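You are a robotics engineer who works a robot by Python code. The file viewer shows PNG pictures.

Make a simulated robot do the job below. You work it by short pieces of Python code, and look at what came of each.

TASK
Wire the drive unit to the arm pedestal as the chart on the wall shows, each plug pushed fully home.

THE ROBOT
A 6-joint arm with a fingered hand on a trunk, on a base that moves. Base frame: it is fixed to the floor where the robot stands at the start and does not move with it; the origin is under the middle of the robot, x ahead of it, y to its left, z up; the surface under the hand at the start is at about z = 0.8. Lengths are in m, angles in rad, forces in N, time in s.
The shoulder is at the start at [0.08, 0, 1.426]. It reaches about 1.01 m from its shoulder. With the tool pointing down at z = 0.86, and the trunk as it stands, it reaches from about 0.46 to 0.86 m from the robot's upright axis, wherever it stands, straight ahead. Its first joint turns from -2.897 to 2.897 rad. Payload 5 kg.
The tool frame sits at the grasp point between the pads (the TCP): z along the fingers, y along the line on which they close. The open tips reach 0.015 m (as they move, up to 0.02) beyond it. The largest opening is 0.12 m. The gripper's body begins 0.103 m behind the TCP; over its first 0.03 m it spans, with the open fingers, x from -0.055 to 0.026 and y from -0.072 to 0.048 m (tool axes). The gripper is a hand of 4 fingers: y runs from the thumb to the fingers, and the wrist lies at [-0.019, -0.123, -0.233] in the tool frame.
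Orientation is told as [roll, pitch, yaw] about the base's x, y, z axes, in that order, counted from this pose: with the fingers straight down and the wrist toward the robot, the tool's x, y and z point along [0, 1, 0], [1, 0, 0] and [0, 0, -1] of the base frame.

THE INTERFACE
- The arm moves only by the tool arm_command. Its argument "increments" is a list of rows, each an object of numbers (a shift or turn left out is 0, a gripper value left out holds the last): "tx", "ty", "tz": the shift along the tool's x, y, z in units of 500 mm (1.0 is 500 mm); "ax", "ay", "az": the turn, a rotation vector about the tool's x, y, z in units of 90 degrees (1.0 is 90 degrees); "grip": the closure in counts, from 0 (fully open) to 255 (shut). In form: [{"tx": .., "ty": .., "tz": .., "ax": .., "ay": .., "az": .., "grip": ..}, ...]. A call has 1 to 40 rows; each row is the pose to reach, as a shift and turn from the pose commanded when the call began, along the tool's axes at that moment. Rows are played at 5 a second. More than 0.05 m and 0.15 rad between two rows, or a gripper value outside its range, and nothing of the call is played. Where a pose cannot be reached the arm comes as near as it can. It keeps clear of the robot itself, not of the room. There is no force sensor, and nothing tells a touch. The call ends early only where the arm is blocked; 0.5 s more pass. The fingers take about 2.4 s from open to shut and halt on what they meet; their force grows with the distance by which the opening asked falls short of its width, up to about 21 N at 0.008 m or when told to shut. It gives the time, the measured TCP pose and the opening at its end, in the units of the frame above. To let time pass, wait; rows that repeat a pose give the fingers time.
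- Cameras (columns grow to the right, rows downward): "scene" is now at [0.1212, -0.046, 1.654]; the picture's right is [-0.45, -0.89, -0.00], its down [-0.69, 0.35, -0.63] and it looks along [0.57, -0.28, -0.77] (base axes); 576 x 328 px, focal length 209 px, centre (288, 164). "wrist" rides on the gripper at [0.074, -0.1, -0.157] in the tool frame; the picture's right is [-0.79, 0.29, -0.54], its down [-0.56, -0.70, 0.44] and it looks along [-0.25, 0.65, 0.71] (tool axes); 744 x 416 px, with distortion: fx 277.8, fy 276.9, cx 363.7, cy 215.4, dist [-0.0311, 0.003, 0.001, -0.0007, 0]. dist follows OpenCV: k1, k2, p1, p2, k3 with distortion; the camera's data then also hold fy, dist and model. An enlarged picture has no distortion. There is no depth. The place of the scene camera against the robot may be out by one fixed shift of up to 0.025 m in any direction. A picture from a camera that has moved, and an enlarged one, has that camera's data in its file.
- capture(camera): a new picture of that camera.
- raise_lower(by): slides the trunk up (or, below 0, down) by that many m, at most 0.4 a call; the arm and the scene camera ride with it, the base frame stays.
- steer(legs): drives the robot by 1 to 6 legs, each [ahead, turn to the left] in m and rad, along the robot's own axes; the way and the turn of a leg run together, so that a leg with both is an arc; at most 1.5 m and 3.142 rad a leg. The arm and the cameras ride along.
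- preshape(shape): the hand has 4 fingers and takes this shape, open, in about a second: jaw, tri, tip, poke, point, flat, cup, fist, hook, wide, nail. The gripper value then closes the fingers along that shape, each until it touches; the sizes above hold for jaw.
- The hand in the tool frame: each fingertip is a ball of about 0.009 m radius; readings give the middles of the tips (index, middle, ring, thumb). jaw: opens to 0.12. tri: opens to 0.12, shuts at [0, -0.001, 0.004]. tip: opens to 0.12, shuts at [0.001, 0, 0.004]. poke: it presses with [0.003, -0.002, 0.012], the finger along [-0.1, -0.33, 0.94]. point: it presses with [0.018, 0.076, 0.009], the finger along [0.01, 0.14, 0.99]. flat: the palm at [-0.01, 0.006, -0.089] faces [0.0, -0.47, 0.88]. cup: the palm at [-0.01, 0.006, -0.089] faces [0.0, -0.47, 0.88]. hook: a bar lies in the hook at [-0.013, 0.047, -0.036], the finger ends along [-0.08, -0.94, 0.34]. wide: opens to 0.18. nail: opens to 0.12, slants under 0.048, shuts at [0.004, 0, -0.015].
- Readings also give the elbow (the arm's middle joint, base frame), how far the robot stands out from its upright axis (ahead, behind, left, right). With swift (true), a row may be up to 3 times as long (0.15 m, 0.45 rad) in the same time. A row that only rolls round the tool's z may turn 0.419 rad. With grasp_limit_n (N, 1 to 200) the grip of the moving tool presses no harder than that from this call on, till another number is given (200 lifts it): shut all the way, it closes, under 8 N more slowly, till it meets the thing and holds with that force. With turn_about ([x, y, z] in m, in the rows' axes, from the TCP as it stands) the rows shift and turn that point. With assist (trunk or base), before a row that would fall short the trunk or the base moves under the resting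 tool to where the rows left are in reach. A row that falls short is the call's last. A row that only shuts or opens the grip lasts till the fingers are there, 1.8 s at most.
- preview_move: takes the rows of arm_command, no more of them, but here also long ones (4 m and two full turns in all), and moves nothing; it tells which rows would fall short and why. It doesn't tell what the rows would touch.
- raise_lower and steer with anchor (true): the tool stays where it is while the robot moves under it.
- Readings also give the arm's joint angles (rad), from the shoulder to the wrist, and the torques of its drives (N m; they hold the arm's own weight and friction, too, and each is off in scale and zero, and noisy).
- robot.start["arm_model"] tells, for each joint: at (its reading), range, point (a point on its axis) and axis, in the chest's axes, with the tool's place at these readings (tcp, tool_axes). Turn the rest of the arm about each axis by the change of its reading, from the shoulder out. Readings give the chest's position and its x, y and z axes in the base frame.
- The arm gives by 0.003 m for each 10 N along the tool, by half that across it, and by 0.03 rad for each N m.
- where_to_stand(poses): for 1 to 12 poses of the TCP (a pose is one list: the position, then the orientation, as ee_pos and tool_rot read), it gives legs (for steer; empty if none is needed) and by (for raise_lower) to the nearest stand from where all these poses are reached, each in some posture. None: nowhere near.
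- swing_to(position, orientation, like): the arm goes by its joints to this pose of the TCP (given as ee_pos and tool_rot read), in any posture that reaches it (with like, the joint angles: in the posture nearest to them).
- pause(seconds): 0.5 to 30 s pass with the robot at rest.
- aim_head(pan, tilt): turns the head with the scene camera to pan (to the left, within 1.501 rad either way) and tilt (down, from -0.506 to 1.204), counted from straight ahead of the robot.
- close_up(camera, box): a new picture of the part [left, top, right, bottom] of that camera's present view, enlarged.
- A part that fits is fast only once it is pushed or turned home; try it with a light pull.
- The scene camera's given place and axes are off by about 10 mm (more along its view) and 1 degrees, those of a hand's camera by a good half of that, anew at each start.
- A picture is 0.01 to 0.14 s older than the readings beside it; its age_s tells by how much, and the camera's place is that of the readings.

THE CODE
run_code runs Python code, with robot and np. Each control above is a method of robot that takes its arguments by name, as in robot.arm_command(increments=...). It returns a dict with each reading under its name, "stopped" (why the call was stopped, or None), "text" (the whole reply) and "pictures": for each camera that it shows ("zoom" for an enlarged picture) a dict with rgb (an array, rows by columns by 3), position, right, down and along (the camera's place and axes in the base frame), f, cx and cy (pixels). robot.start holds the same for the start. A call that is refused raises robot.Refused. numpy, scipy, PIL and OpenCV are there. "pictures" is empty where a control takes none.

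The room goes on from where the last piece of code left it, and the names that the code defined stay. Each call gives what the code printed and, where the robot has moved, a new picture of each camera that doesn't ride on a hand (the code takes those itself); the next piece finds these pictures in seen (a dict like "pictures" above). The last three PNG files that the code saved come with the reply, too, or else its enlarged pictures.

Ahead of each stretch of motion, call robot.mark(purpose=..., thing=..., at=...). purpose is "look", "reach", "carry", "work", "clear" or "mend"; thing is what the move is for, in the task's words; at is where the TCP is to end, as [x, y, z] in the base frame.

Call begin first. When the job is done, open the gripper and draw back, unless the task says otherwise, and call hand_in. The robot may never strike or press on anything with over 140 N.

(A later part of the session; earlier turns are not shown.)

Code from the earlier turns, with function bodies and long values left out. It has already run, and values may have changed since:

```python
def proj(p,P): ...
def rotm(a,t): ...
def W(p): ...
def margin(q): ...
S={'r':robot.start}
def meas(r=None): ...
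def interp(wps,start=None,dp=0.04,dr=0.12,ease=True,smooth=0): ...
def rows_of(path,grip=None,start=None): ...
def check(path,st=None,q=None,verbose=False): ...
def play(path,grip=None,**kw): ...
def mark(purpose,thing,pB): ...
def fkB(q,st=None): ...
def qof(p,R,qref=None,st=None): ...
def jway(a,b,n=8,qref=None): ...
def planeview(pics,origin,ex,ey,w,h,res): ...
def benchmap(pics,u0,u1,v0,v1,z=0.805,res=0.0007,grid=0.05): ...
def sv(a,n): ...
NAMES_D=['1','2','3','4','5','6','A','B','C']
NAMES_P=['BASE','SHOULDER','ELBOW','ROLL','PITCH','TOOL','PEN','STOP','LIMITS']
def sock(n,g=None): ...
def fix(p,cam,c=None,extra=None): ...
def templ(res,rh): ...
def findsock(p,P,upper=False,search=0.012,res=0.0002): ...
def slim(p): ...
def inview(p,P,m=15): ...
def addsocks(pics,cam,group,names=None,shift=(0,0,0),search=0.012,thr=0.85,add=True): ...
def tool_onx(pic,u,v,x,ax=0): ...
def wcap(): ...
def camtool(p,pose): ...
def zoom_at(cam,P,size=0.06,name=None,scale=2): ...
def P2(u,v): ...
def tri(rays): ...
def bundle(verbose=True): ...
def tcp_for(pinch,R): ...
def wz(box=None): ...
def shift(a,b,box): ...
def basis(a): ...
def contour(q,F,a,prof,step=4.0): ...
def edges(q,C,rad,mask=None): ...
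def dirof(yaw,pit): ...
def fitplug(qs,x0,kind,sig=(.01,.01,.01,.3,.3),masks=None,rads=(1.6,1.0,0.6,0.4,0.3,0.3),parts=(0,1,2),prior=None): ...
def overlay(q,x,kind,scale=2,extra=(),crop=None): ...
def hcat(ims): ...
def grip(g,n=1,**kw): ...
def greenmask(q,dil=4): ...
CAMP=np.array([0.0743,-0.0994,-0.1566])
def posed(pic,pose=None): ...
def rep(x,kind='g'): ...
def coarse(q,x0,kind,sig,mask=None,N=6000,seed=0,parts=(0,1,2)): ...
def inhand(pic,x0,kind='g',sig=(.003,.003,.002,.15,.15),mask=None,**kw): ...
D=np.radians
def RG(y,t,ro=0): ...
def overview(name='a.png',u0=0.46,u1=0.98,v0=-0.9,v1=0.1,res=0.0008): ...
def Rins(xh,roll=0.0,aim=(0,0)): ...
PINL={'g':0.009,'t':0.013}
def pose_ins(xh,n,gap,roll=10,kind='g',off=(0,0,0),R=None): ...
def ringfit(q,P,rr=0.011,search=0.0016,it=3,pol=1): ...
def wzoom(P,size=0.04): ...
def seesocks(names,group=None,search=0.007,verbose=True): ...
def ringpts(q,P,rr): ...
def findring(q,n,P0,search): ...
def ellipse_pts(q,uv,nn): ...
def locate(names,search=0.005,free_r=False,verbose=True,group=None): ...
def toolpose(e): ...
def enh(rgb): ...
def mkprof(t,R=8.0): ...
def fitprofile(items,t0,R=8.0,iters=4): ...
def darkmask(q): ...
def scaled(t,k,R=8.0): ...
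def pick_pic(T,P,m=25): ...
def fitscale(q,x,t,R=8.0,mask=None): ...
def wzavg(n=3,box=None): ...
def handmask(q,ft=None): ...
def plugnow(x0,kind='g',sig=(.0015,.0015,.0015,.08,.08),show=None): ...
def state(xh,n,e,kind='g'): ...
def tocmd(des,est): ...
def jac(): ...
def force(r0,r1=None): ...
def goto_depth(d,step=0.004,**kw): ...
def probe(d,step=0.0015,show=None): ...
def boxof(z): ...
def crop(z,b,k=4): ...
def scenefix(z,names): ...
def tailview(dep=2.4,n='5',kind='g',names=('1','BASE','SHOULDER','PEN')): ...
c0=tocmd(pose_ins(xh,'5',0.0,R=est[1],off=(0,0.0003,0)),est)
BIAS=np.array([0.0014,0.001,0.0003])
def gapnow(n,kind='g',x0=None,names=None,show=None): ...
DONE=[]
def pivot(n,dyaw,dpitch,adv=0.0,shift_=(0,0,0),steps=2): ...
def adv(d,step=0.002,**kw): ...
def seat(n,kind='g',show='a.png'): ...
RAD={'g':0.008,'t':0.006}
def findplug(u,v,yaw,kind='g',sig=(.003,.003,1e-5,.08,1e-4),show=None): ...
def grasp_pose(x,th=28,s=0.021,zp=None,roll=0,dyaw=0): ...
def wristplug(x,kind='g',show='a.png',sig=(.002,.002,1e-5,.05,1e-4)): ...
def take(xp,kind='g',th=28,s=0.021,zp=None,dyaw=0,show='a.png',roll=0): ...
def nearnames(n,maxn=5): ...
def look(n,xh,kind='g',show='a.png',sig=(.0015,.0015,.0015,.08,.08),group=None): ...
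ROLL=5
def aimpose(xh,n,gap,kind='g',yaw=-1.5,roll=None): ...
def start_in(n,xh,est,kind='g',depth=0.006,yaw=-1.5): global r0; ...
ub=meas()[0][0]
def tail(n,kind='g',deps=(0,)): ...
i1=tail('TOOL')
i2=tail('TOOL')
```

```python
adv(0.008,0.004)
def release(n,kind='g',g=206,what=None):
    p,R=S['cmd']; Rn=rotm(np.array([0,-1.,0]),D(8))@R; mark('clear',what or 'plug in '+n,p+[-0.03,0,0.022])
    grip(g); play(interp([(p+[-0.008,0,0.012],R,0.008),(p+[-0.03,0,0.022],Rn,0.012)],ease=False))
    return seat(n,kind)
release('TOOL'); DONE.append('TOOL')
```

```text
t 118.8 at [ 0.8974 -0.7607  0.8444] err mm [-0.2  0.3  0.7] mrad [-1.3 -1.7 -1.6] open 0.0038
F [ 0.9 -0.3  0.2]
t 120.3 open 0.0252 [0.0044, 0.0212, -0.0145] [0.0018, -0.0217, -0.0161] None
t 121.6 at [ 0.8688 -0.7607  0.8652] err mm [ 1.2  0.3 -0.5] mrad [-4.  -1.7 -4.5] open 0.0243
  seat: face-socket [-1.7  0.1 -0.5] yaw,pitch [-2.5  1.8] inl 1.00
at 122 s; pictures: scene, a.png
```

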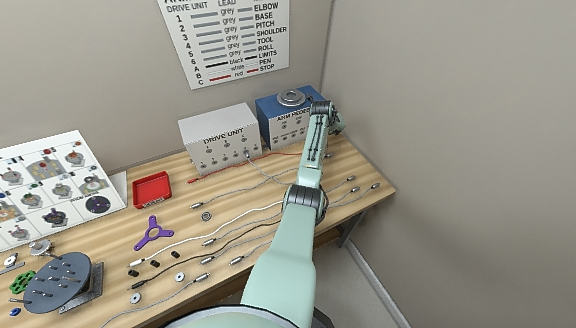

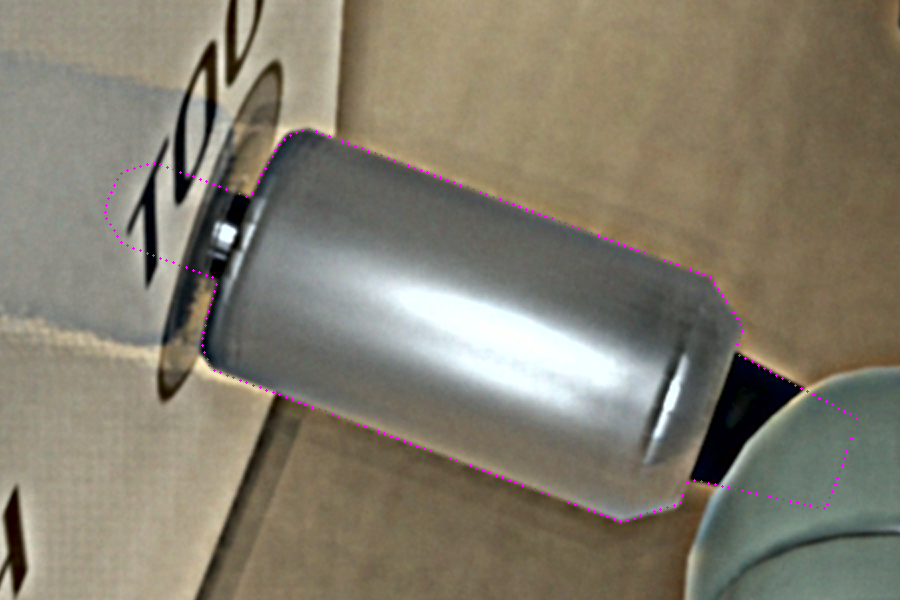

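```python
DONE.remove('TOOL')
LB={'g':0.031,'t':0.030}
def local_bias(n):
    e=locate([m for m in nearnames(n) if m!=n],search=0.004,verbose=False)
    return BIAS if e is None else toolpose(e)[0]-S['cmd'][0]
def behind_pose(n,xw,kind='g',th=22,back=0.0105,bias=None):
    R=RG(0,th,0); c=xw[:3]-LB[kind]*dirof(*xw[3:])-[back,0,0]; c[1:]=0.5*(c[1:]+sock(n)[1:])
    return c-R@np.array([0.0035,-0.0003,-0.0157])-(BIAS if bias is None else bias),R
xw=np.r_[sock('TOOL')+[-0.0017,0.0001,-0.0005],D(-2.5),D(1.8)]
b=local_bias('TOOL'); print(b); pb_,Rb=behind_pose('TOOL',xw,bias=b)
mark('work','grey lead plug into TOOL',pb_+[0.005,0,0])
r=play(interp([(pb_+[-0.003,0,0.008],Rb,0.007),(pb_,Rb,0.005)],ease=False))
r0=grip(238); print(r0['fingertips'])
nm=[m for m in nearnames('TOOL') if m!='TOOL']
xw=gapnow('TOOL',x0=xw,names=nm); ims=[S['im']]
r=adv(0.008); xw=gapnow('TOOL',x0=xw,names=nm); ims.append(S['im']); print(r['fingertips'][0],r['fingertips'][3])
sv(hcat(ims),'a.png')
```

```text
[-3.88437350e-05  1.98328538e-03 -3.91217199e-05]
t 122.8 at [ 0.8691 -0.7586  0.8363] err mm [ 1.2  1.7 -0.7] mrad [3.  3.  1.5] open 0.0243
t 124.3 open 0.0085 [0.0049, 0.0124, -0.015] [0.0032, -0.0146, -0.0172] None
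[[0.0049, 0.0124, -0.015], [-0.0112, -0.0049, -0.0561], [-0.033, -0.0085, -0.0662], [0.0032, -0.0146, -0.0172]]
  face-socket [-1.8  0.3 -0.4] yaw,pitch [-2.3  2. ] inl 0.95 s 40.4 off [ 0.1 -0.1 -2. ] p-cmd [0.5 2.5 0.2]
t 125.6 at [ 0.8758 -0.7613  0.8376] err mm [-0.1 -1.1  0.6] mrad [ 5.  -0.   1.5] open 0.008
F [ 3.2 -0.4 -0.1]
  face-socket [-1.9  0.3 -0.3] yaw,pitch [-2.1  1.8] inl 0.98 s 33.3 off [0.  0.5 0.4] p-cmd [-0.8  1.8 -0.3]
[0.0056, 0.0129, -0.0137] [0.0021, -0.0146, -0.0159]
at 126 s; pictures: scene, a.png
```

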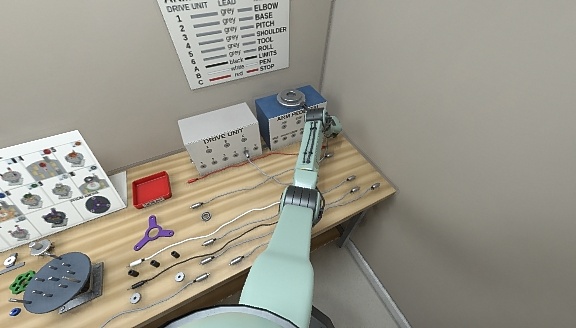

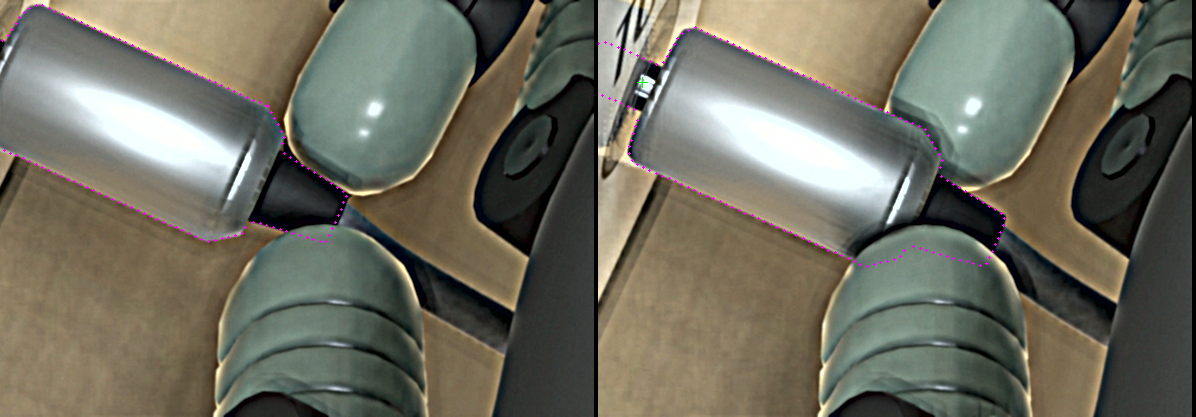

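```python
r=grip(255,grasp_limit_n=200); print(force(r0).round(1)); xw=gapnow('TOOL',x0=xw,names=nm); ims=[S['im']]
r=adv(0.006); xw=gapnow('TOOL',x0=xw,names=nm); ims.append(S['im']); print(r['fingertips'][0],r['fingertips'][3])
sv(hcat(ims),'a.png')
```

```text
t 126.5 open 0.0059 [0.0094, 0.0126, -0.0149] [0.0032, -0.0109, -0.0183] None
[4.5 3.3 2.4]
  face-socket [-1.7 -0.1 -0. ] yaw,pitch [2.2 1.9] inl 0.97 s 33.6 off [-0.   1.  -0.8] p-cmd [-2.4  0.1 -1.5]
t 127.4 at [ 0.8764 -0.7611  0.8371] err mm [-5.5 -0.8  0.1] mrad [ 4.   1.  -4.5] open 0.0045
F [11.3  1.9  1.4]
  face-socket [-0.5  0.1  0.2] yaw,pitch [2.3 1.8] inl 0.95 s 34.0 off [-0.   0.7  0.1] p-cmd [-5.3  0.4 -1. ]
[0.0047, 0.0113, -0.014] [0.0028, -0.0098, -0.0189]
at 127 s; pictures: scene, a.png
```

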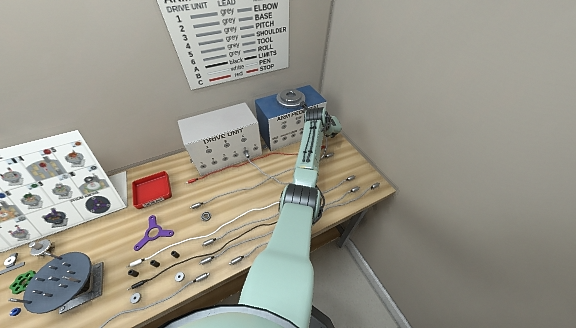

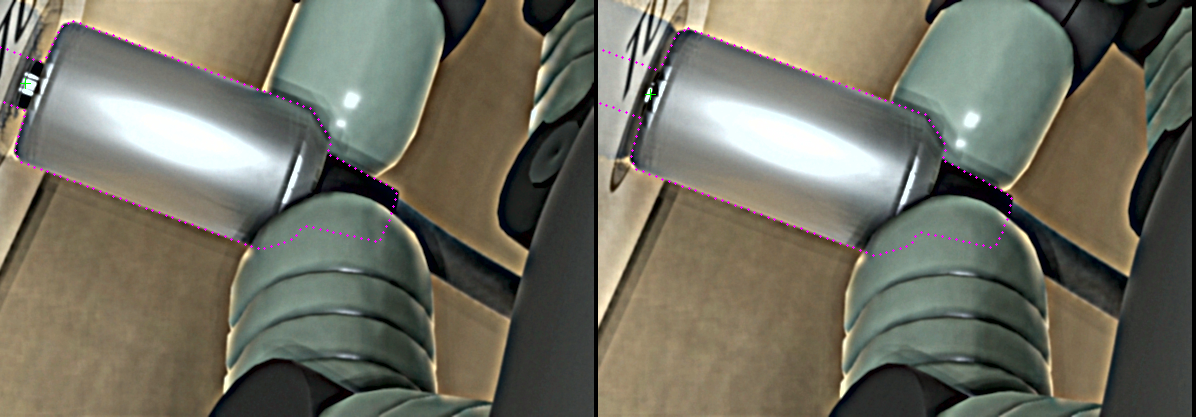

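```python
p,R=S['cmd']; r=play(interp([(p+[0.004,0.0018,0.0012],R,0.002)],ease=False)); print('F',force(r0).round(1))
xw=gapnow('TOOL',x0=xw,names=nm,show='a.png'); print(r['fingertips'][0],r['fingertips'][3])
```

```text
t 128.3 at [ 0.878  -0.7602  0.8371] err mm [-7.9 -1.7 -1.1] mrad [ 7.  -0.1 -7.5] open 0.0043
F [15.3  4.4  3.2]
  face-socket [-0.4  0.1  0.3] yaw,pitch [1.9 0.3] inl 0.97 s 34.2 off [-0.   0.6  1.3] p-cmd [-8.8 -1.3 -1.3]
[0.0047, 0.0113, -0.014] [0.0007, -0.0101, -0.0173]
at 128 s; pictures: scene, a.png
```

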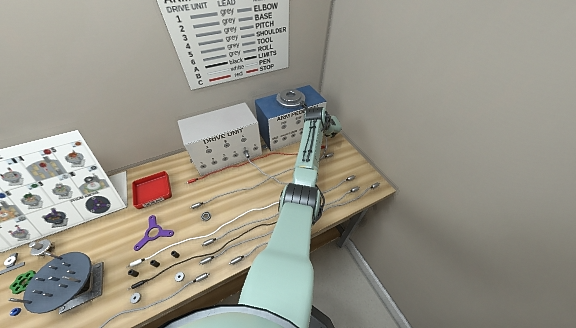

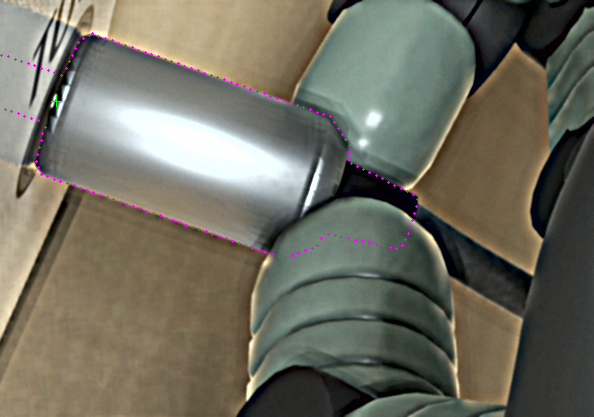

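```python
p,R=S['cmd']; r=play(interp([(p+[-0.0125,-0.0015,-0.001],R,0.005)],ease=False)); print('F',force(r0).round(1))
def release(n,kind='g',g=212,what=None,back=0.015):
    p,R=S['cmd']; mark('clear',what or 'plug in '+n,p+[-back,0,0.03])
    grip(g); play(interp([(p+[-0.004,0,0.012],R,0.012),(p+[-back,0,0.03],R,0.02)],ease=False))
    return seat(n,kind)
release('TOOL'); DONE.append('TOOL'); overview('b.png',v1=-0.1,res=0.0009);
```

```text
t 129.3 at [ 0.8755 -0.7594  0.8379] err mm [2.1 0.6 0.7] mrad [ 5.   1.  -0.5] open 0.0035
F [-0.   1.3  0.4]
t 130.4 open 0.0226 [0.0038, 0.0199, -0.0147] [0.0034, -0.0212, -0.017] None
t 131.5 at [ 0.8601 -0.758   0.8676] err mm [1.7 1.9 0.4] mrad [ 1.  -2.  -0.5] open 0.0222
  seat: face-socket [-0.3 -0.2 -0.5] yaw,pitch [-2.2 -2.6] inl 0.94
at 131 s; pictures: scene, a.png, b.png
```

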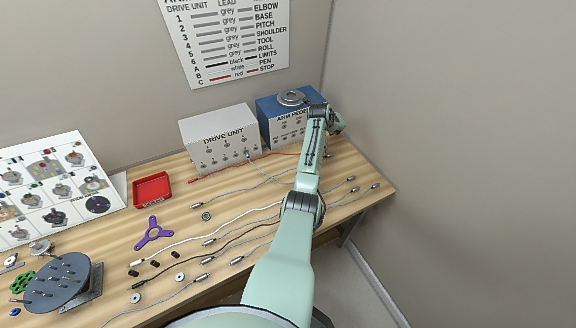

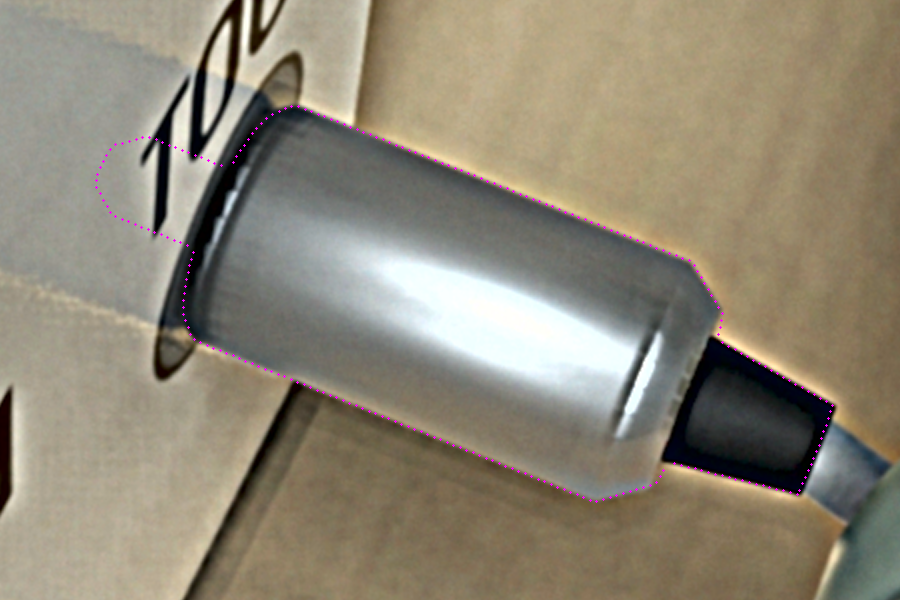

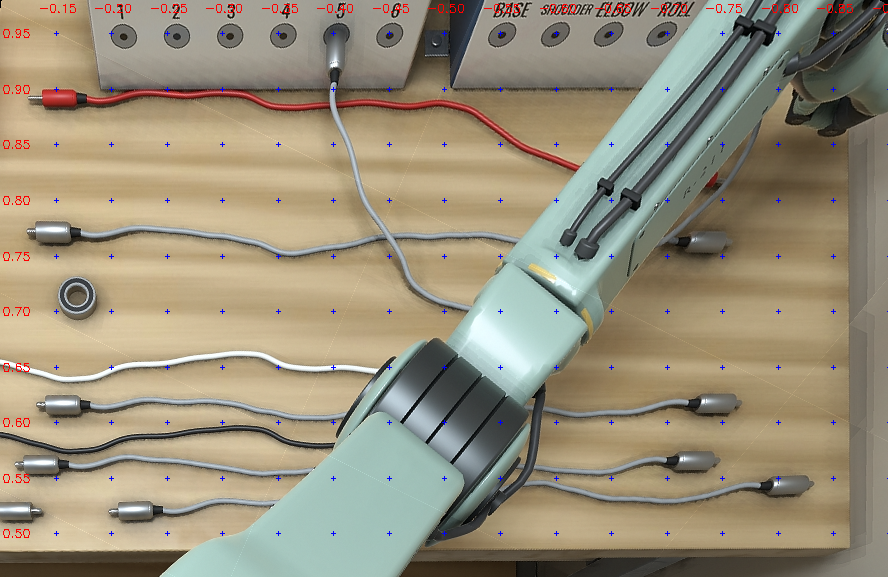

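```python
def goto_hover(xp,thing,via=(),th=28,s=0.021,dyaw=0,g=198,h=0.03,roll=0,dry=False):
    pg,Rg=grasp_pose(xp,th,s,None,roll,dyaw); hov=pg+[0,0,h]
    wps=list(via)+[(hov+[0,0,0.02],Rg),(hov,Rg,0.015)]
    path=interp(wps,dp=0.042,dr=0.135,smooth=2); qs=check(path+[(pg,Rg)])
    t=robot.preview_move(increments=rows_of(path[:40]))['text']
    if dry or qs is None or not t.startswith('every'): print('NOT MOVED',t[:200],qs and [round(float(margin(q)),2) for q in qs]); return False
    mark('reach',thing,pg); r=play(path,grip=g); return r['stopped'] is None
xp=findplug(0.7714,-0.1327,89)
p,R=S['cmd']
ok=goto_hover(xp,'grey lead plug for socket 3',via=[(p+[-0.04,0.03,0.05],RG(5,25)),([0.76,-0.42,0.93],RG(50,28))])
if ok: xp=wristplug(xp)
overview('b.png',v1=-0.1,res=0.0007);
```

```text
plug [ 0.7712 -0.1327] yaw 88.9 inl 0.98 sc 1.14
rows 21 min margin 0.33 max joint step 0.15 end q [ 0.13  0.1   1.94  0.46 -1.39  0.13]
t 136.0 at [ 0.7714 -0.1496  0.8237] err mm [1.4 1.  0.3] mrad [ 3.3 -0.1  0. ] open 0.0273
wrist plug [ 0.7721 -0.1322] yaw 89.1 moved [0.9 0.6] inl 0.96 sc 0.97
at 136 s; pictures: scene, a.png, b.png
```

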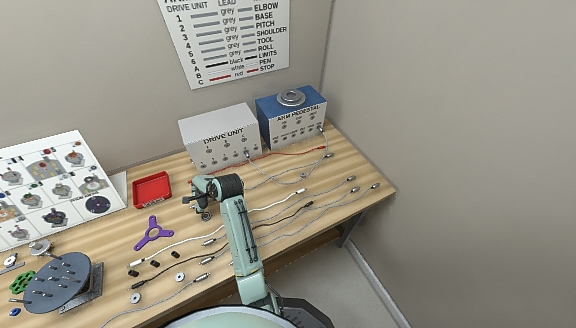

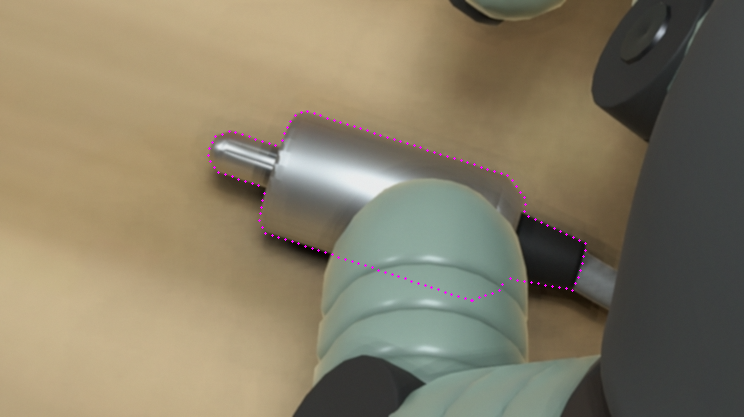

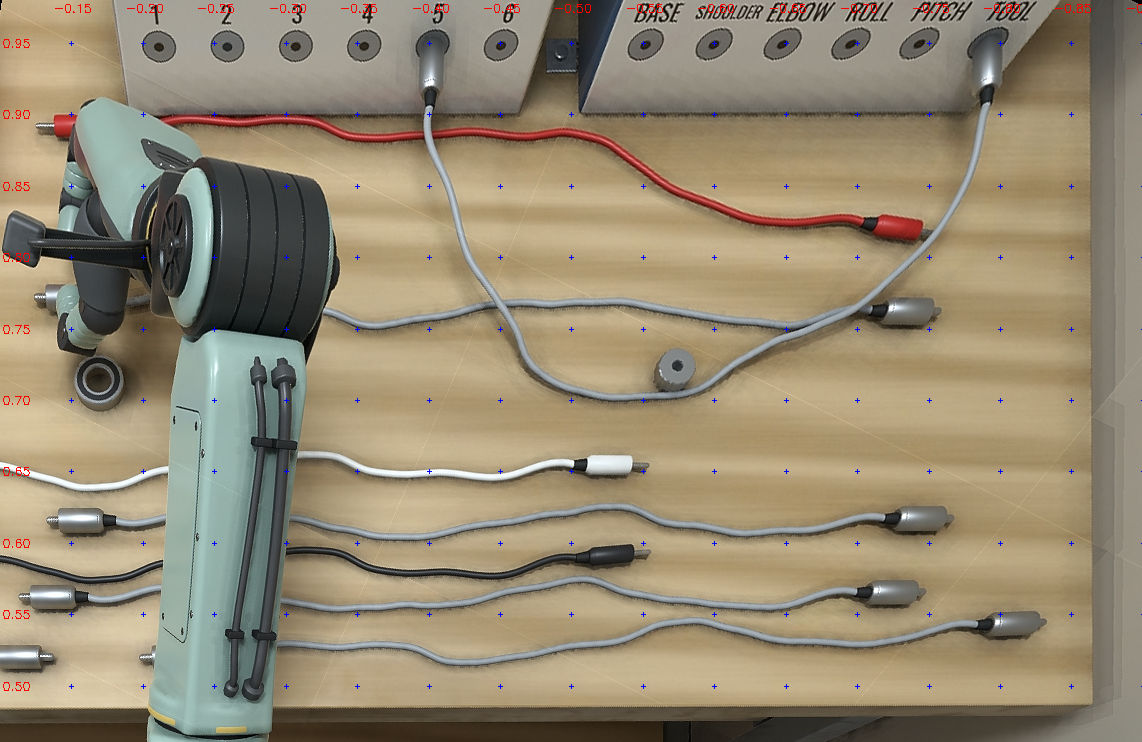

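```python
def take(xp,kind='g',th=22,s=0.022,zp=0.8085,dyaw=0,show='a.png',roll=0,lim=8,g=None):
    pg,Rg=grasp_pose(xp,th,s,zp,roll,dyaw); ra=S['r']
    r=play(interp([(pg+[0,0,0.009],Rg,0.009),(pg,Rg,0.0045)],ease=False,dr=0.06),grip=g); print('  tips',r['fingertips'][0],r['fingertips'][3],'F',force(ra).round(1))
    r=grip(255,grasp_limit_n=lim)
    if r['opening']>2*RAD[kind]-0.0015: r=grip(255)
    print('  F',force(ra).round(1))
    p,R=S['cmd'][0]+BIAS,S['cmd'][1]; a=R.T@dirof(xp[3],0); x0=np.r_[R.T@(xp[:3]-p),np.arctan2(a[1],a[0]),np.arcsin(a[2])]
    return plugnow(x0,kind,sig=(.0015,.002,.001,.08,.03),show=show)
xh=take(xp,roll=4,g=203)
p,R=S['cmd']
wps=[(p+[0,0,0.016],R,0.008),(p+[0,-0.01,0.06],R,0.02),([0.76,-0.25,1.02],RG(80,50)),([0.76,-0.42,1.22],RG(60,72)),([0.68,-0.56,1.28],RG(42,88))]
path=interp(wps,dp=0.035,smooth=1,ease=False); qs=check(path)
p2_=interp([([0.56,-0.64,1.285],RG(35,100)),([0.47,-0.65,1.285],RG(35,100))],start=path[-1],dp=0.025); check(p2_,q=qs[-1])
```

```text
t 137.5 at [ 0.7729 -0.1524  0.7951] err mm [3.1 0.2 2.6] mrad [4.  0.1 3.7] open 0.0244
  tips [0.0032, 0.0209, -0.015] [0.0037, -0.0215, -0.0171] F [-0.5 -1.  -5.6]
t 139.0 open 0.0108 [0.0052, 0.0129, -0.0163] [0.0046, -0.0177, -0.0172] None
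  F [-0.3 -0.7 -2.9]
face [22.9 -3.7 -4.5] yaw,tilt [-2.7 23.3] pinch s 21.4 off [-1.7 -0.4  3.8]
  n 172 inl 0.92 sc 0.89 tips [0.0052, 0.0129, -0.0163] [0.0046, -0.0177, -0.0172]
rows 23 min margin 0.24 max joint step 0.10 end q [ 1.16  0.64  2.12  1.25 -1.47  1.18]
rows 12 min margin 0.44 max joint step 0.05 end q [ 1.65  0.57  2.05  1.67 -1.46  1.15]
at 139 s; pictures: scene, a.png
```

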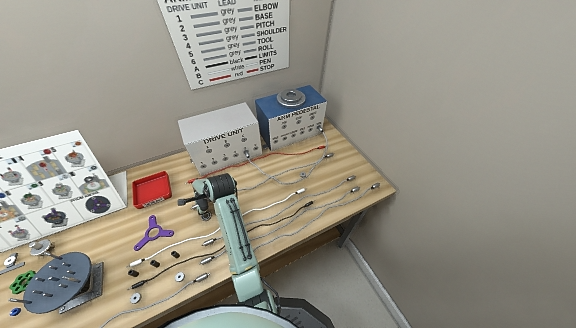

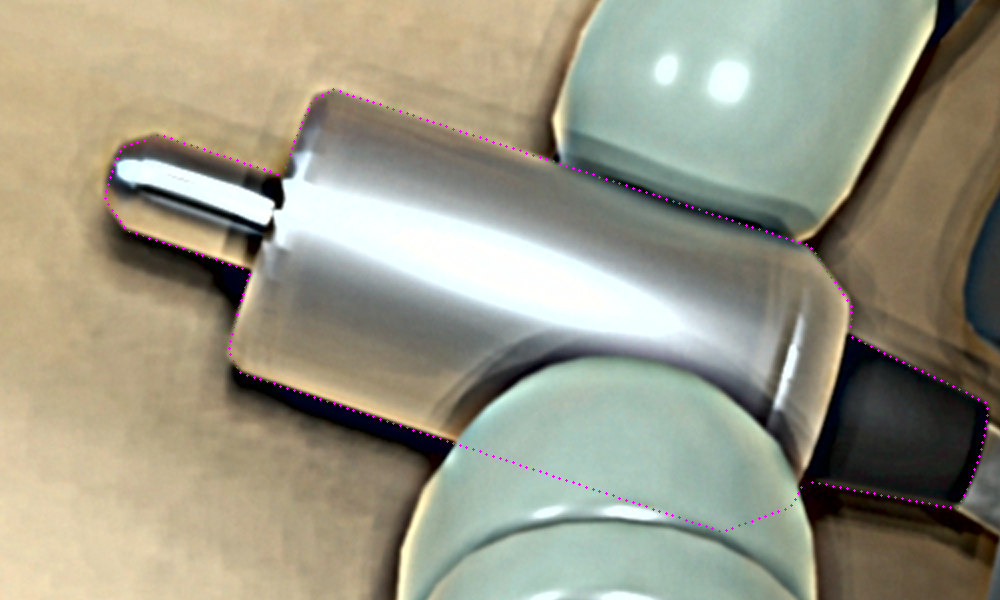

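```python
print(robot.preview_move(increments=rows_of(path+p2_))['text'][:30])
mark('carry','grey lead plug for socket 3',path[-1][0]); r=play(path,grasp_limit_n=10)
zs=zoom_at('scene',[0.75,-0.62,0.87],0.36,'a.png',scale=2.3)
```

```text
every row is in reach
fingerti
t 144.2 at [ 0.6822 -0.5588  1.2807] err mm [2.2 1.2 0.7] mrad [-3.4  0.8 -4.5] open 0.0089
at 144 s; pictures: scene, a.png
```

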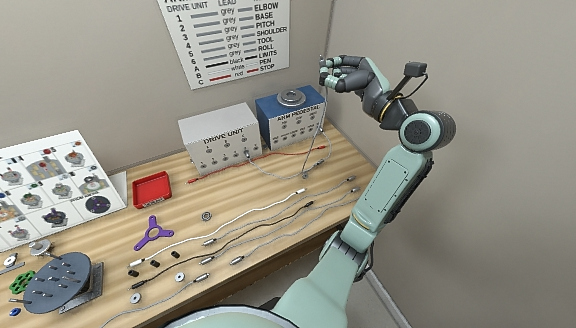

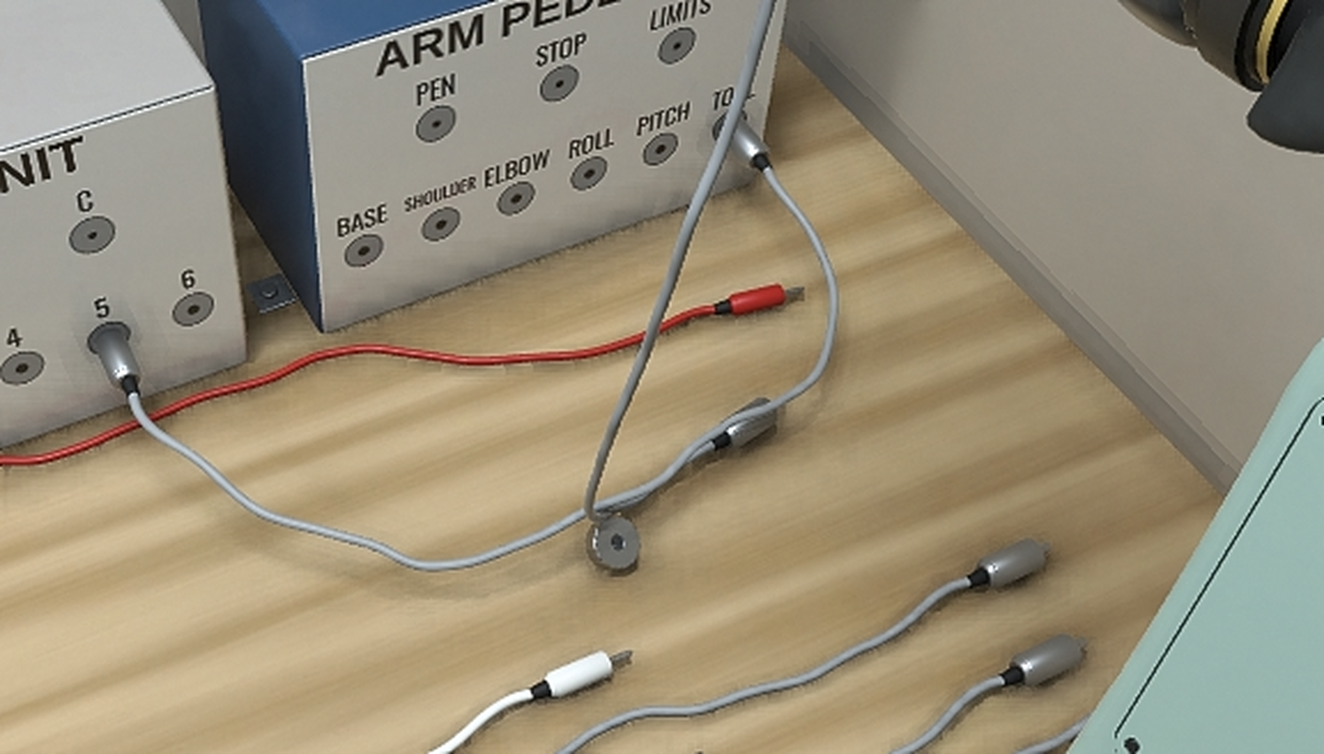

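```python
wps=[([0.60,-0.68,1.31],RG(25,100)),([0.52,-0.73,1.32],RG(20,105)),([0.45,-0.72,1.32],RG(25,105))]
path=interp(wps,dp=0.025,smooth=2); qs=check(path)
t=robot.preview_move(increments=rows_of(path))['text']; print(t[:30])
if t.startswith('every'):
    mark('carry','grey lead plug for socket 3',path[-1][0]); r=play(path)
    zs=zoom_at('scene',[0.72,-0.62,0.85],0.36,'a.png',scale=2.3)
```

```text
rows 15 min margin 0.46 max joint step 0.07 end q [ 1.68  0.64  1.97  1.57 -1.33  1.18]
every row is in reach
fingerti
t 147.7 at [ 0.45   -0.7186  1.3198] err mm [-0.   1.4 -0.2] mrad [-0.7  1.4 -1.8] open 0.0088
at 148 s; pictures: scene, a.png
```

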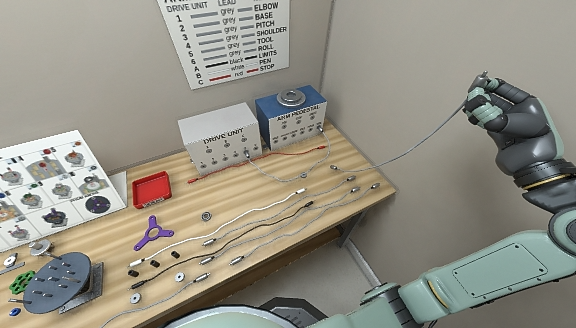

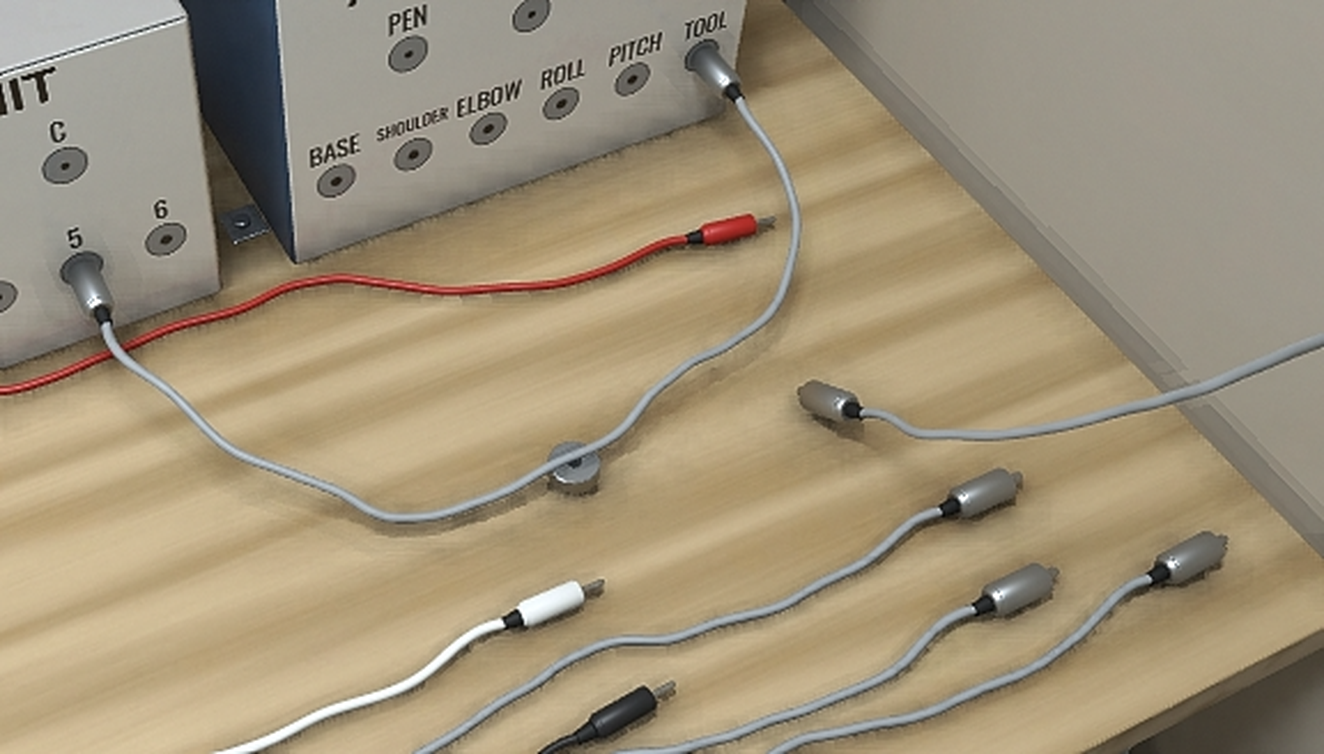

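```python
XN=np.r_[0.0235,-0.0025,-0.0035,D(-1),D(15)]   # usual seat on the nails
def carry_to(n,xh,via,thing,kind='g',gap=0.032,lim=None,dp=0.042,dry=False):
    pp,Rp=aimpose(xh,n,gap,kind); pp=pp-BIAS
    wps=list(via)+[(pp+[-0.02,0,0.035],Rp),(pp+[-0.004,0,0.004],Rp,0.02),(pp,Rp,0.01)]
    path=interp(wps,dp=dp,dr=0.13,smooth=2); qs=check(path+[(pp+[gap+0.02,0,0],Rp)])
    t=robot.preview_move(increments=rows_of(path[:40]))['text']
    if dry or qs is None or not t.startswith('every'): print('NOT MOVED',t[:200],qs and [round(float(margin(q)),2) for q in qs]); return False
    mark('carry',thing,pp); r=play(path,**({'grasp_limit_n':lim} if lim else {})); return r['stopped'] is None
ok=carry_to('3',XN,[([0.62,-0.55,1.25],RG(40,85)),([0.74,-0.38,1.10],RG(30,58)),([0.81,-0.31,0.95],RG(8,28))],'grey lead plug for socket 3',lim=12)
if ok:
    x0=xh.copy(); x0[4]=D(19); xh=plugnow(x0,sig=(.002,.002,.002,.08,.12))
    grip(255,grasp_limit_n=200)
    xh,est=look('3',xh,sig=(.002,.002,.002,.08,.12))
```

```text
rows 25 min margin 0.03 max joint step 0.23 end q [-0.04  0.58  1.47 -0.6  -1.81  1.54]
t 153.7 at [ 0.8435 -0.3054  0.8433] err mm [ 1.2  0.9 -0.3] mrad [-3.1  4.5  1. ] open 0.0067
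face [23.6 -2.7 -2.4] yaw,tilt [-0.1 18. ] pinch s 22.4 off [-2.1 -0.4  6.4]
  n 174 inl 0.93 sc 0.94 tips [0.0053, 0.0114, -0.0152] [0.0036, -0.0158, -0.0162]
t 154.2 open 0.0065 [0.0053, 0.0114, -0.0152] [0.0036, -0.0158, -0.0162] None
  rings [('3', 60, 0.24), ('2', 60, 0.25), ('4', 60, 0.35), ('B', 60, 0.25), ('A', 60, 0.28)] corr [-0.3 -0.4  1.2 -0.3  0.7 -0.9] r 11.010 b 0.18
face [23.7 -2.5 -2.8] yaw,tilt [-0.  17.2] pinch s 22.2 off [-2.  -0.3  6.4]
  n 171 inl 0.90 sc 0.94 tips [0.0053, 0.0114, -0.0152] [0.0036, -0.0158, -0.0162]
tip-socket [-31.4   0.3  -1.4] dir deg [-2.2 -2.3] p-cmd [ 1.6  1.3 -0.1] rot [-3.2  0.5  0. ]
at 154 s; pictures: scene, a.png
```

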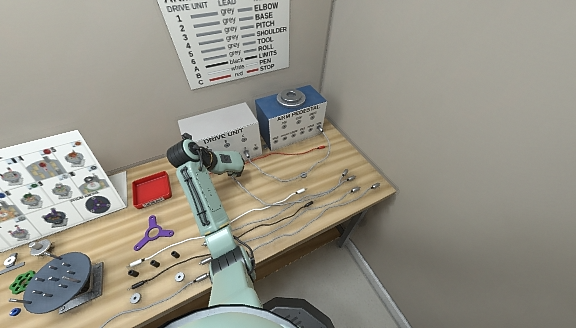

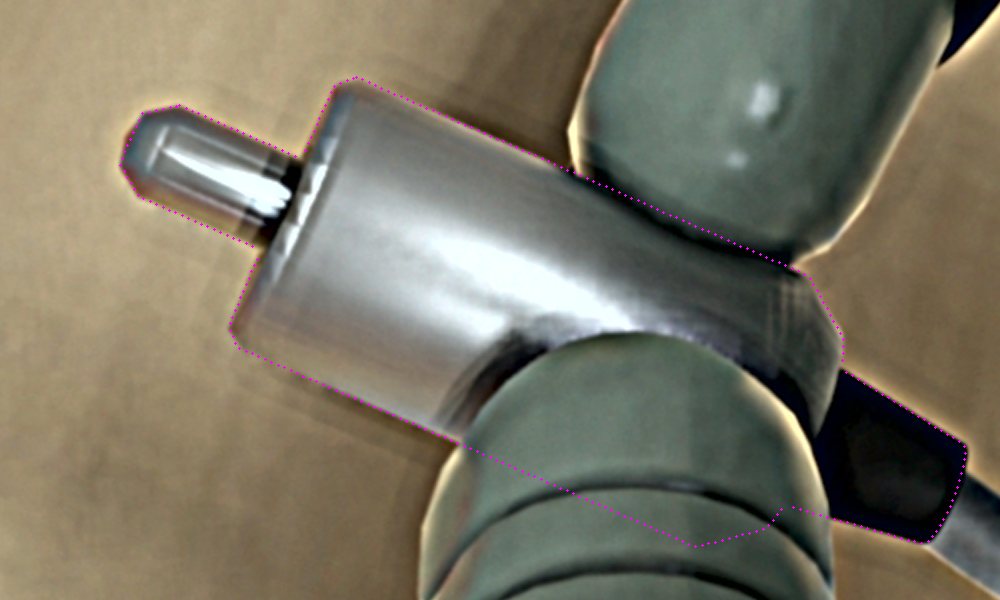

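```python
def aimpose(xh,n,gap,kind='g',yaw=-2.0,roll=None,pitch=-1.0):
    R=Rins(xh,ROLL if roll is None else roll,aim=(D(yaw),D(pitch))); tipt=xh[:3]+PINL[kind]*dirof(*xh[3:])
    return sock(n)-[gap,0,0]-R@tipt,R
def camgap(xh,kind='g'):
    """tip gap at which the wrist camera still stands 14 mm before the panel"""
    a=Rins(xh,ROLL,aim=(D(-2),D(-1)))[0]; return float((CAMP-xh[:3]-PINL[kind]*dirof(*xh[3:]))@a+0.014)
def start_in(n,xh,est,kind='g',depth=0.012):
    global r0,c0
    gp=max(0.004,camgap(xh,kind)); c=tocmd(aimpose(xh,n,gp,kind),est); mark('work',S['what'],c[0]+[gp+0.009,0,0])
    play(interp([(c[0],c[1],0.007)],ease=False,dr=0.03)); xh,est=look(n,xh,kind,show=None,sig=(.001,.001,.001,.04,.04)); r0=S['r']
    tipt=xh[:3]+PINL[kind]*dirof(*xh[3:]); d=sock(n)-(est[0]+est[1]@tipt)
    if np.hypot(d[1],d[2])>0.003: print('too far off',d); return xh
    p,R=S['cmd']; c0=(p+d,R); S['bias']=est[0]-p; S['u0']=meas()[0][0]+d[0]
    r=play(interp([(p+d-[0.002,0,0],R,0.005),(p+d+[depth,0,0],R,0.0025)],ease=False)); print('F',force(r0).round(1),'hand %.1f'%((meas()[0][0]-S['u0'])*1e3),r['fingertips'][0],r['fingertips'][3])
    return xh
S['what']='grey lead plug into socket 3'
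xh=start_in('3',xh,est)
w=wzavg(2); q=posed(w); q['rgb']=enh(q['rgb']); sv(hcat([overlay(q,xh,'g',1.3),tail('3',deps=(0,))]),'a.png')
```

```text
t 155.3 at [ 0.8614 -0.3056  0.8431] err mm [ 1.2  1.1 -1.2] mrad [ 1.5 -0.8 -2.4] open 0.0055
  rings [('3', 57, 0.32), ('2', 60, 0.3), ('4', 59, 0.31), ('B', 60, 0.2), ('A', 59, 0.24)] corr [-0.5 -0.5  0.8 -1.3 -1.  -1.1] r 11.015 b 0.15
face [23.5 -2.2 -2.4] yaw,tilt [ 0.2 17.1] pinch s 22.3 off [-1.9  0.2  6.2]
  n 169 inl 0.87 sc 0.93 tips [0.0046, 0.0109, -0.0141] [0.0036, -0.0158, -0.0162]
tip-socket [-13.9  -0.5  -0.9] dir deg [-2.4 -0.9] p-cmd [ 1.5  1.3 -0.5] rot [ 2.9  1.2 -3.7]
t 157.4 at [ 0.8834 -0.3056  0.8448] err mm [-2.6  0.7 -0.4] mrad [ 3.6  2.1 -7.1] open 0.0049
F [7.3 1.1 2.4] hand 8.2 [0.0067, 0.0115, -0.0144] [0.0007, -0.0157, -0.0154]
reg 2 [-0.2  1.6]
at 158 s; pictures: scene, a.png
```

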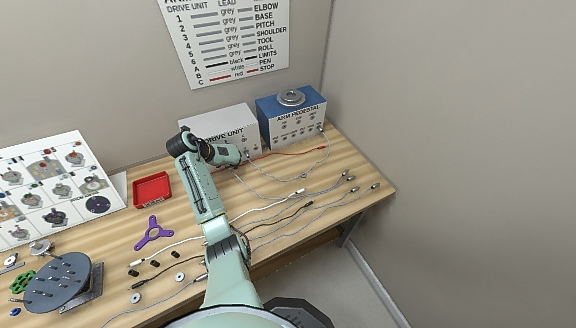

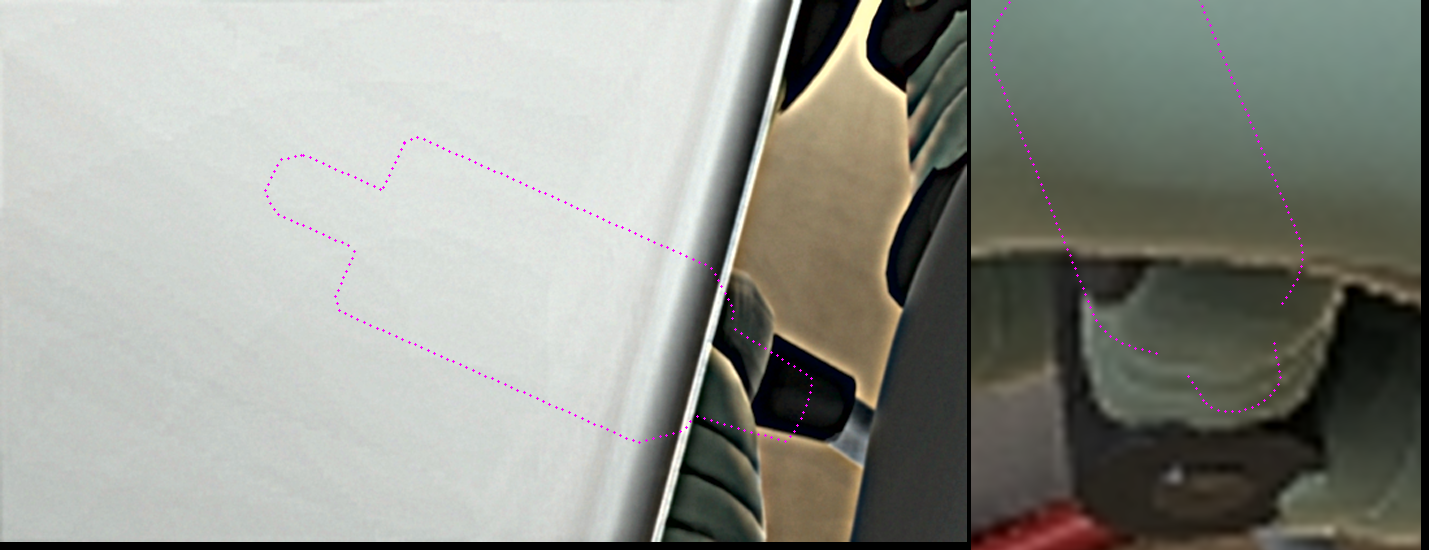

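```python
def press1(n,steps=(0.007,),dyaw=-1.5):
    for d in steps:
        Q=rotm(np.array([0,0,1.]),D(dyaw/len(steps))); p,R=S['cmd']; o=sock(n)-BIAS+[0.006,0,0]; pn=o+Q@(p-o)+[d,0,0]
        r=play(interp([(pn,Q@R,0.0025)],ease=False)); print('F',force(r0).round(1),'hand %.1f'%((meas()[0][0]-S['u0'])*1e3),r['fingertips'][0],r['fingertips'][3])
def go_behind(n,kind='g',gopen=210,th=22):
    p,R=S['cmd']; unload=meas()[0][0]-S['bias'][0]-p[0]
    play([(p+[min(0,unload)-0.0015,0,0],R)]); grip(gopen)
    pb_,Rb=behind_pose(n,np.r_[sock(n)-[0.002,0,0],0,0],kind,th=th,back=0.007,bias=S['bias'])
    play(interp([(pb_,Rb,0.007)],ease=False,dr=0.05))
    return gapnow(n,kind,names=[m for m in nearnames(n) if m!=n],show='a.png')
press1('3',steps=(0.004,0.004))
xw=go_behind('3')
```

```text
t 158.2 at [ 0.8874 -0.3052  0.8445] err mm [-2.7  0.7 -0.7] mrad [ 1.8  5.1 -4.8] open 0.005
F [9.5 0.5 2. ] hand 12.1 [0.0061, 0.0105, -0.0147] [0.002, -0.0148, -0.0156]
t 158.9 at [ 0.8879 -0.3054  0.8444] err mm [-6.2  0.3 -0.8] mrad [-1.7 -2.7  0.6] open 0.005
F [15.4  1.3  1.4] hand 12.6 [0.0061, 0.0105, -0.0147] [0.002, -0.0148, -0.0156]
t 159.6 at [ 0.8869 -0.305   0.8441] err mm [ 2.   0.6 -1.1] mrad [-1.7 -3.7  2.5] open 0.0046
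t 161.1 open 0.0225 [0.0041, 0.0199, -0.0145] [0.0039, -0.0202, -0.0172] None
t 162.1 at [ 0.8684 -0.3047  0.8381] err mm [ 0.8  1.7 -0.1] mrad [-2.  -0.  -1.5] open 0.0219
  face-socket [-0.8  0.6  0.3] yaw,pitch [-1.8  3. ] inl 0.93 s 39.5 off [ 0.1  1.3 -1.6] p-cmd [0.9 1.6 0.1]
at 162 s; pictures: scene, a.png
```

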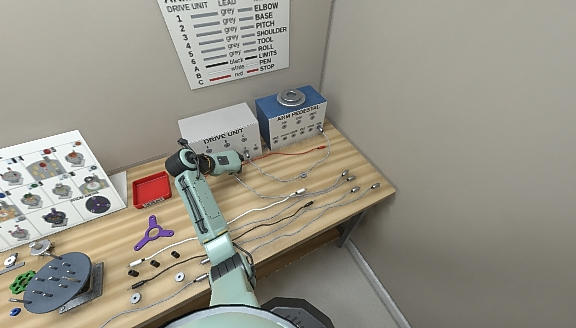

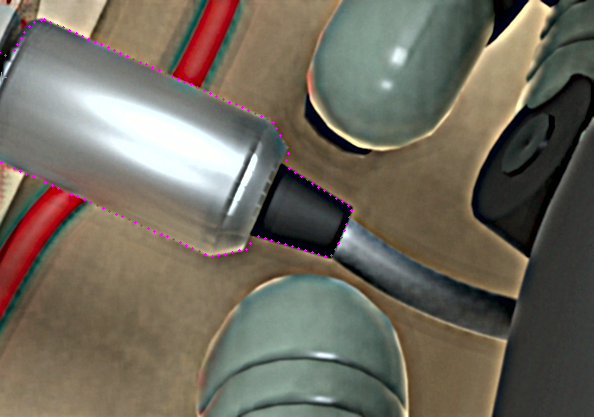

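```python
def gapnow(n,kind='g',x0=None,names=None,show=None):
    names=names or [m for m in nearnames(n) if m!=n]
    e=locate(names,search=0.003,verbose=False)
    if e is None: e=np.zeros(8); print('no rings')
    z=wzoom(sock(n)-[0.02,0,0],0.04); q=fix(z,'wrist',extra=e[:6]); m=greenmask(q,3)
    x0=np.r_[sock(n)-[0.002,0,0],0,0] if x0 is None else x0
    xc,sc=coarse(q,x0,kind,(.002,.001,.001,.05,.05),m,parts=(1,2)); xw,info=fitplug([q],xc,kind,masks=[m],rads=(.6,.4,.3,.25),parts=(1,2))
    p,R=toolpose(e); ft=np.array(S['r']['fingertips']); c=p+R@((ft[0]+ft[3])/2); a=dirof(*xw[3:]); s=(xw[:3]-c)@a; S['pinch']=c; S['bias_now']=p-S['cmd'][0]
    print('  face-socket',((xw[:3]-sock(n))*1e3).round(1),'yaw,pitch',np.degrees(xw[3:]).round(1),'inl %.2f'%info['inl'],'s %.1f'%(s*1e3),'off',((xw[:3]-s*a-c)*1e3).round(1),'p-cmd',((p-S['cmd'][0])*1e3).round(1))
    q['rgb']=enh(q['rgb']); S['im']=overlay(q,xw,kind,1,extra=[sock(n)])
    if show: sv(S['im'],show)
    return xw
def press2(n,xw,kind='g',extra=0.0125,lat=(0.0012,0.0008)):
    """from behind the shoulder"""
    global r0
    p,R=S['cmd']; c=S['pinch']; tgt=np.r_[xw[0]-LB[kind]-0.005,sock(n)[1]+0.0006,sock(n)[2]]; d=tgt-c
    mark('work',S['what'],p+d+[0.002,0,0])
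    r0=play([(p+d,R)],grip=255,grasp_limit_n=200); r0=grip(255)
    gap=sock(n)[0]-xw[0]
    r=play(interp([(p+d+[gap+extra,lat[0],lat[1]],R,0.003)],ease=False)); print('F',force(r0).round(1)); S['home_cmd']=p+d+[gap+0.0005,0,0]
    return gapnow(n,kind,x0=np.r_[sock(n),0,0],show='a.png')
xw=press2('3',xw)
```

```text
Traceback (most recent call last):
  File "code86", line 22, in <module>
    xw=press2('3',xw)
  File "code86", line 16, in press2
    p,R=S['cmd']; c=S['pinch']; tgt=np.r_[xw[0]-LB[kind]-0.005,sock(n)[1]+0.0006,sock(n)[2]]; d=tgt-c
                    ~^^^^^^^^^
KeyError: 'pinch'
at 162 s; pictures: none, as the robot has not moved
```

```python
xw=gapnow('3',x0=xw); i0=S['im']
xw=press2('3',xw); sv(hcat([i0,S['im']]),'a.png')
```

```text
face-socket [-0.7  0.8  0.7] yaw,pitch [-1.6  3.3] inl 0.91 s 39.6 off [ 0.1  1.4 -1.5] p-cmd [0.9 1.6 0.1]
t 162.8 at [ 0.8708 -0.3056  0.8373] err mm [-0.5  0.8 -1. ] mrad [ 0.   2.  -3.5] open 0.0132
t 163.5 open 0.0036 [0.0052, 0.0093, -0.0147] [0.0036, -0.012, -0.0173] None
t 165.0 at [ 0.8733 -0.3063  0.8374] err mm [-11.2  -1.   -1.7] mrad [  4.   -3.1 -14.5] open 0.0022
F [25.3  1.8  1.1]
  face-socket [-0.1 -0.2 -0.2] yaw,pitch [-0.6 -4. ] inl 0.95 s 35.1 off [0.1 0.8 2. ] p-cmd [-10.3  -1.7  -1.2]
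at 165 s; pictures: scene, a.png
```

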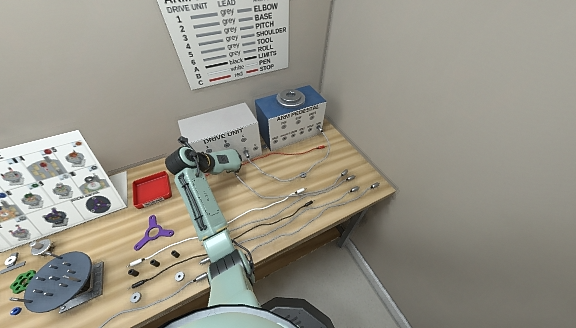

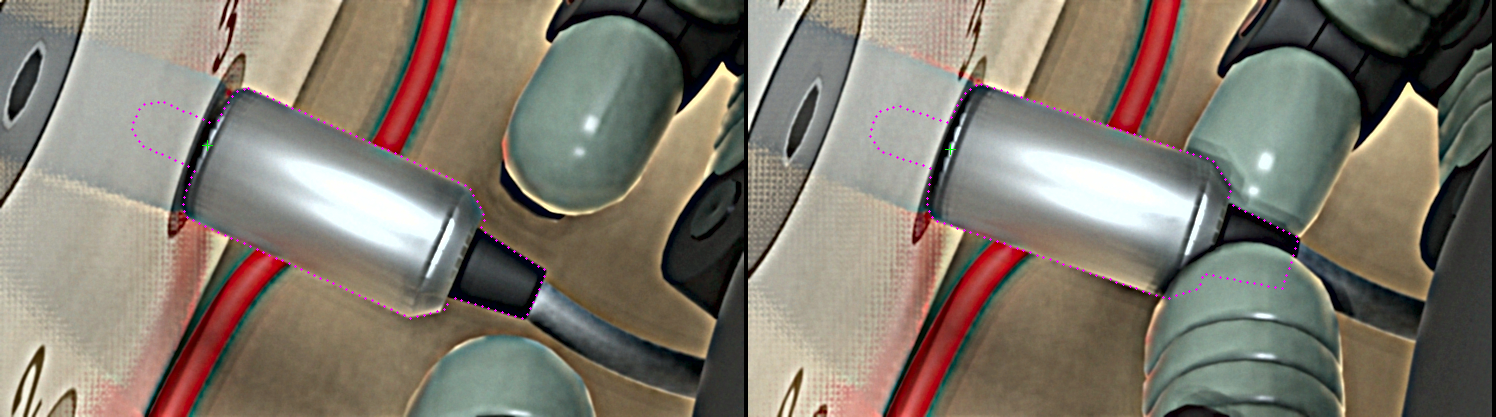

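```python
def unload_release(n,kind='g',g=212):
    p,R=S['cmd']; r=play(interp([(S['home_cmd']+[-0.001,0,-0.001],R,0.006)],ease=False)); print('F',force(r0).round(1))
    xw=release(n,kind,g=g); return xw
xw=unload_release('3'); DONE.append('3'); overview('b.png',v1=-0.1,res=0.0008);
```

```text
t 166.0 at [ 0.8719 -0.3057  0.8374] err mm [0.4 0.7 0.1] mrad [-0.  -4.  -6.5] open 0.0016
F [ 1.   2.  -0.9]
t 167.0 open 0.0212 [0.0041, 0.0209, -0.014] [0.0027, -0.0207, -0.0166] None
t 168.1 at [ 0.8566 -0.3056  0.8662] err mm [ 0.1  0.8 -1.1] mrad [-1.  -0.   1.5] open 0.0211
  seat: face-socket [-0.1  0.1  0.1] yaw,pitch [-1.  -2.9] inl 0.92
at 168 s; pictures: scene, a.png, b.png
```

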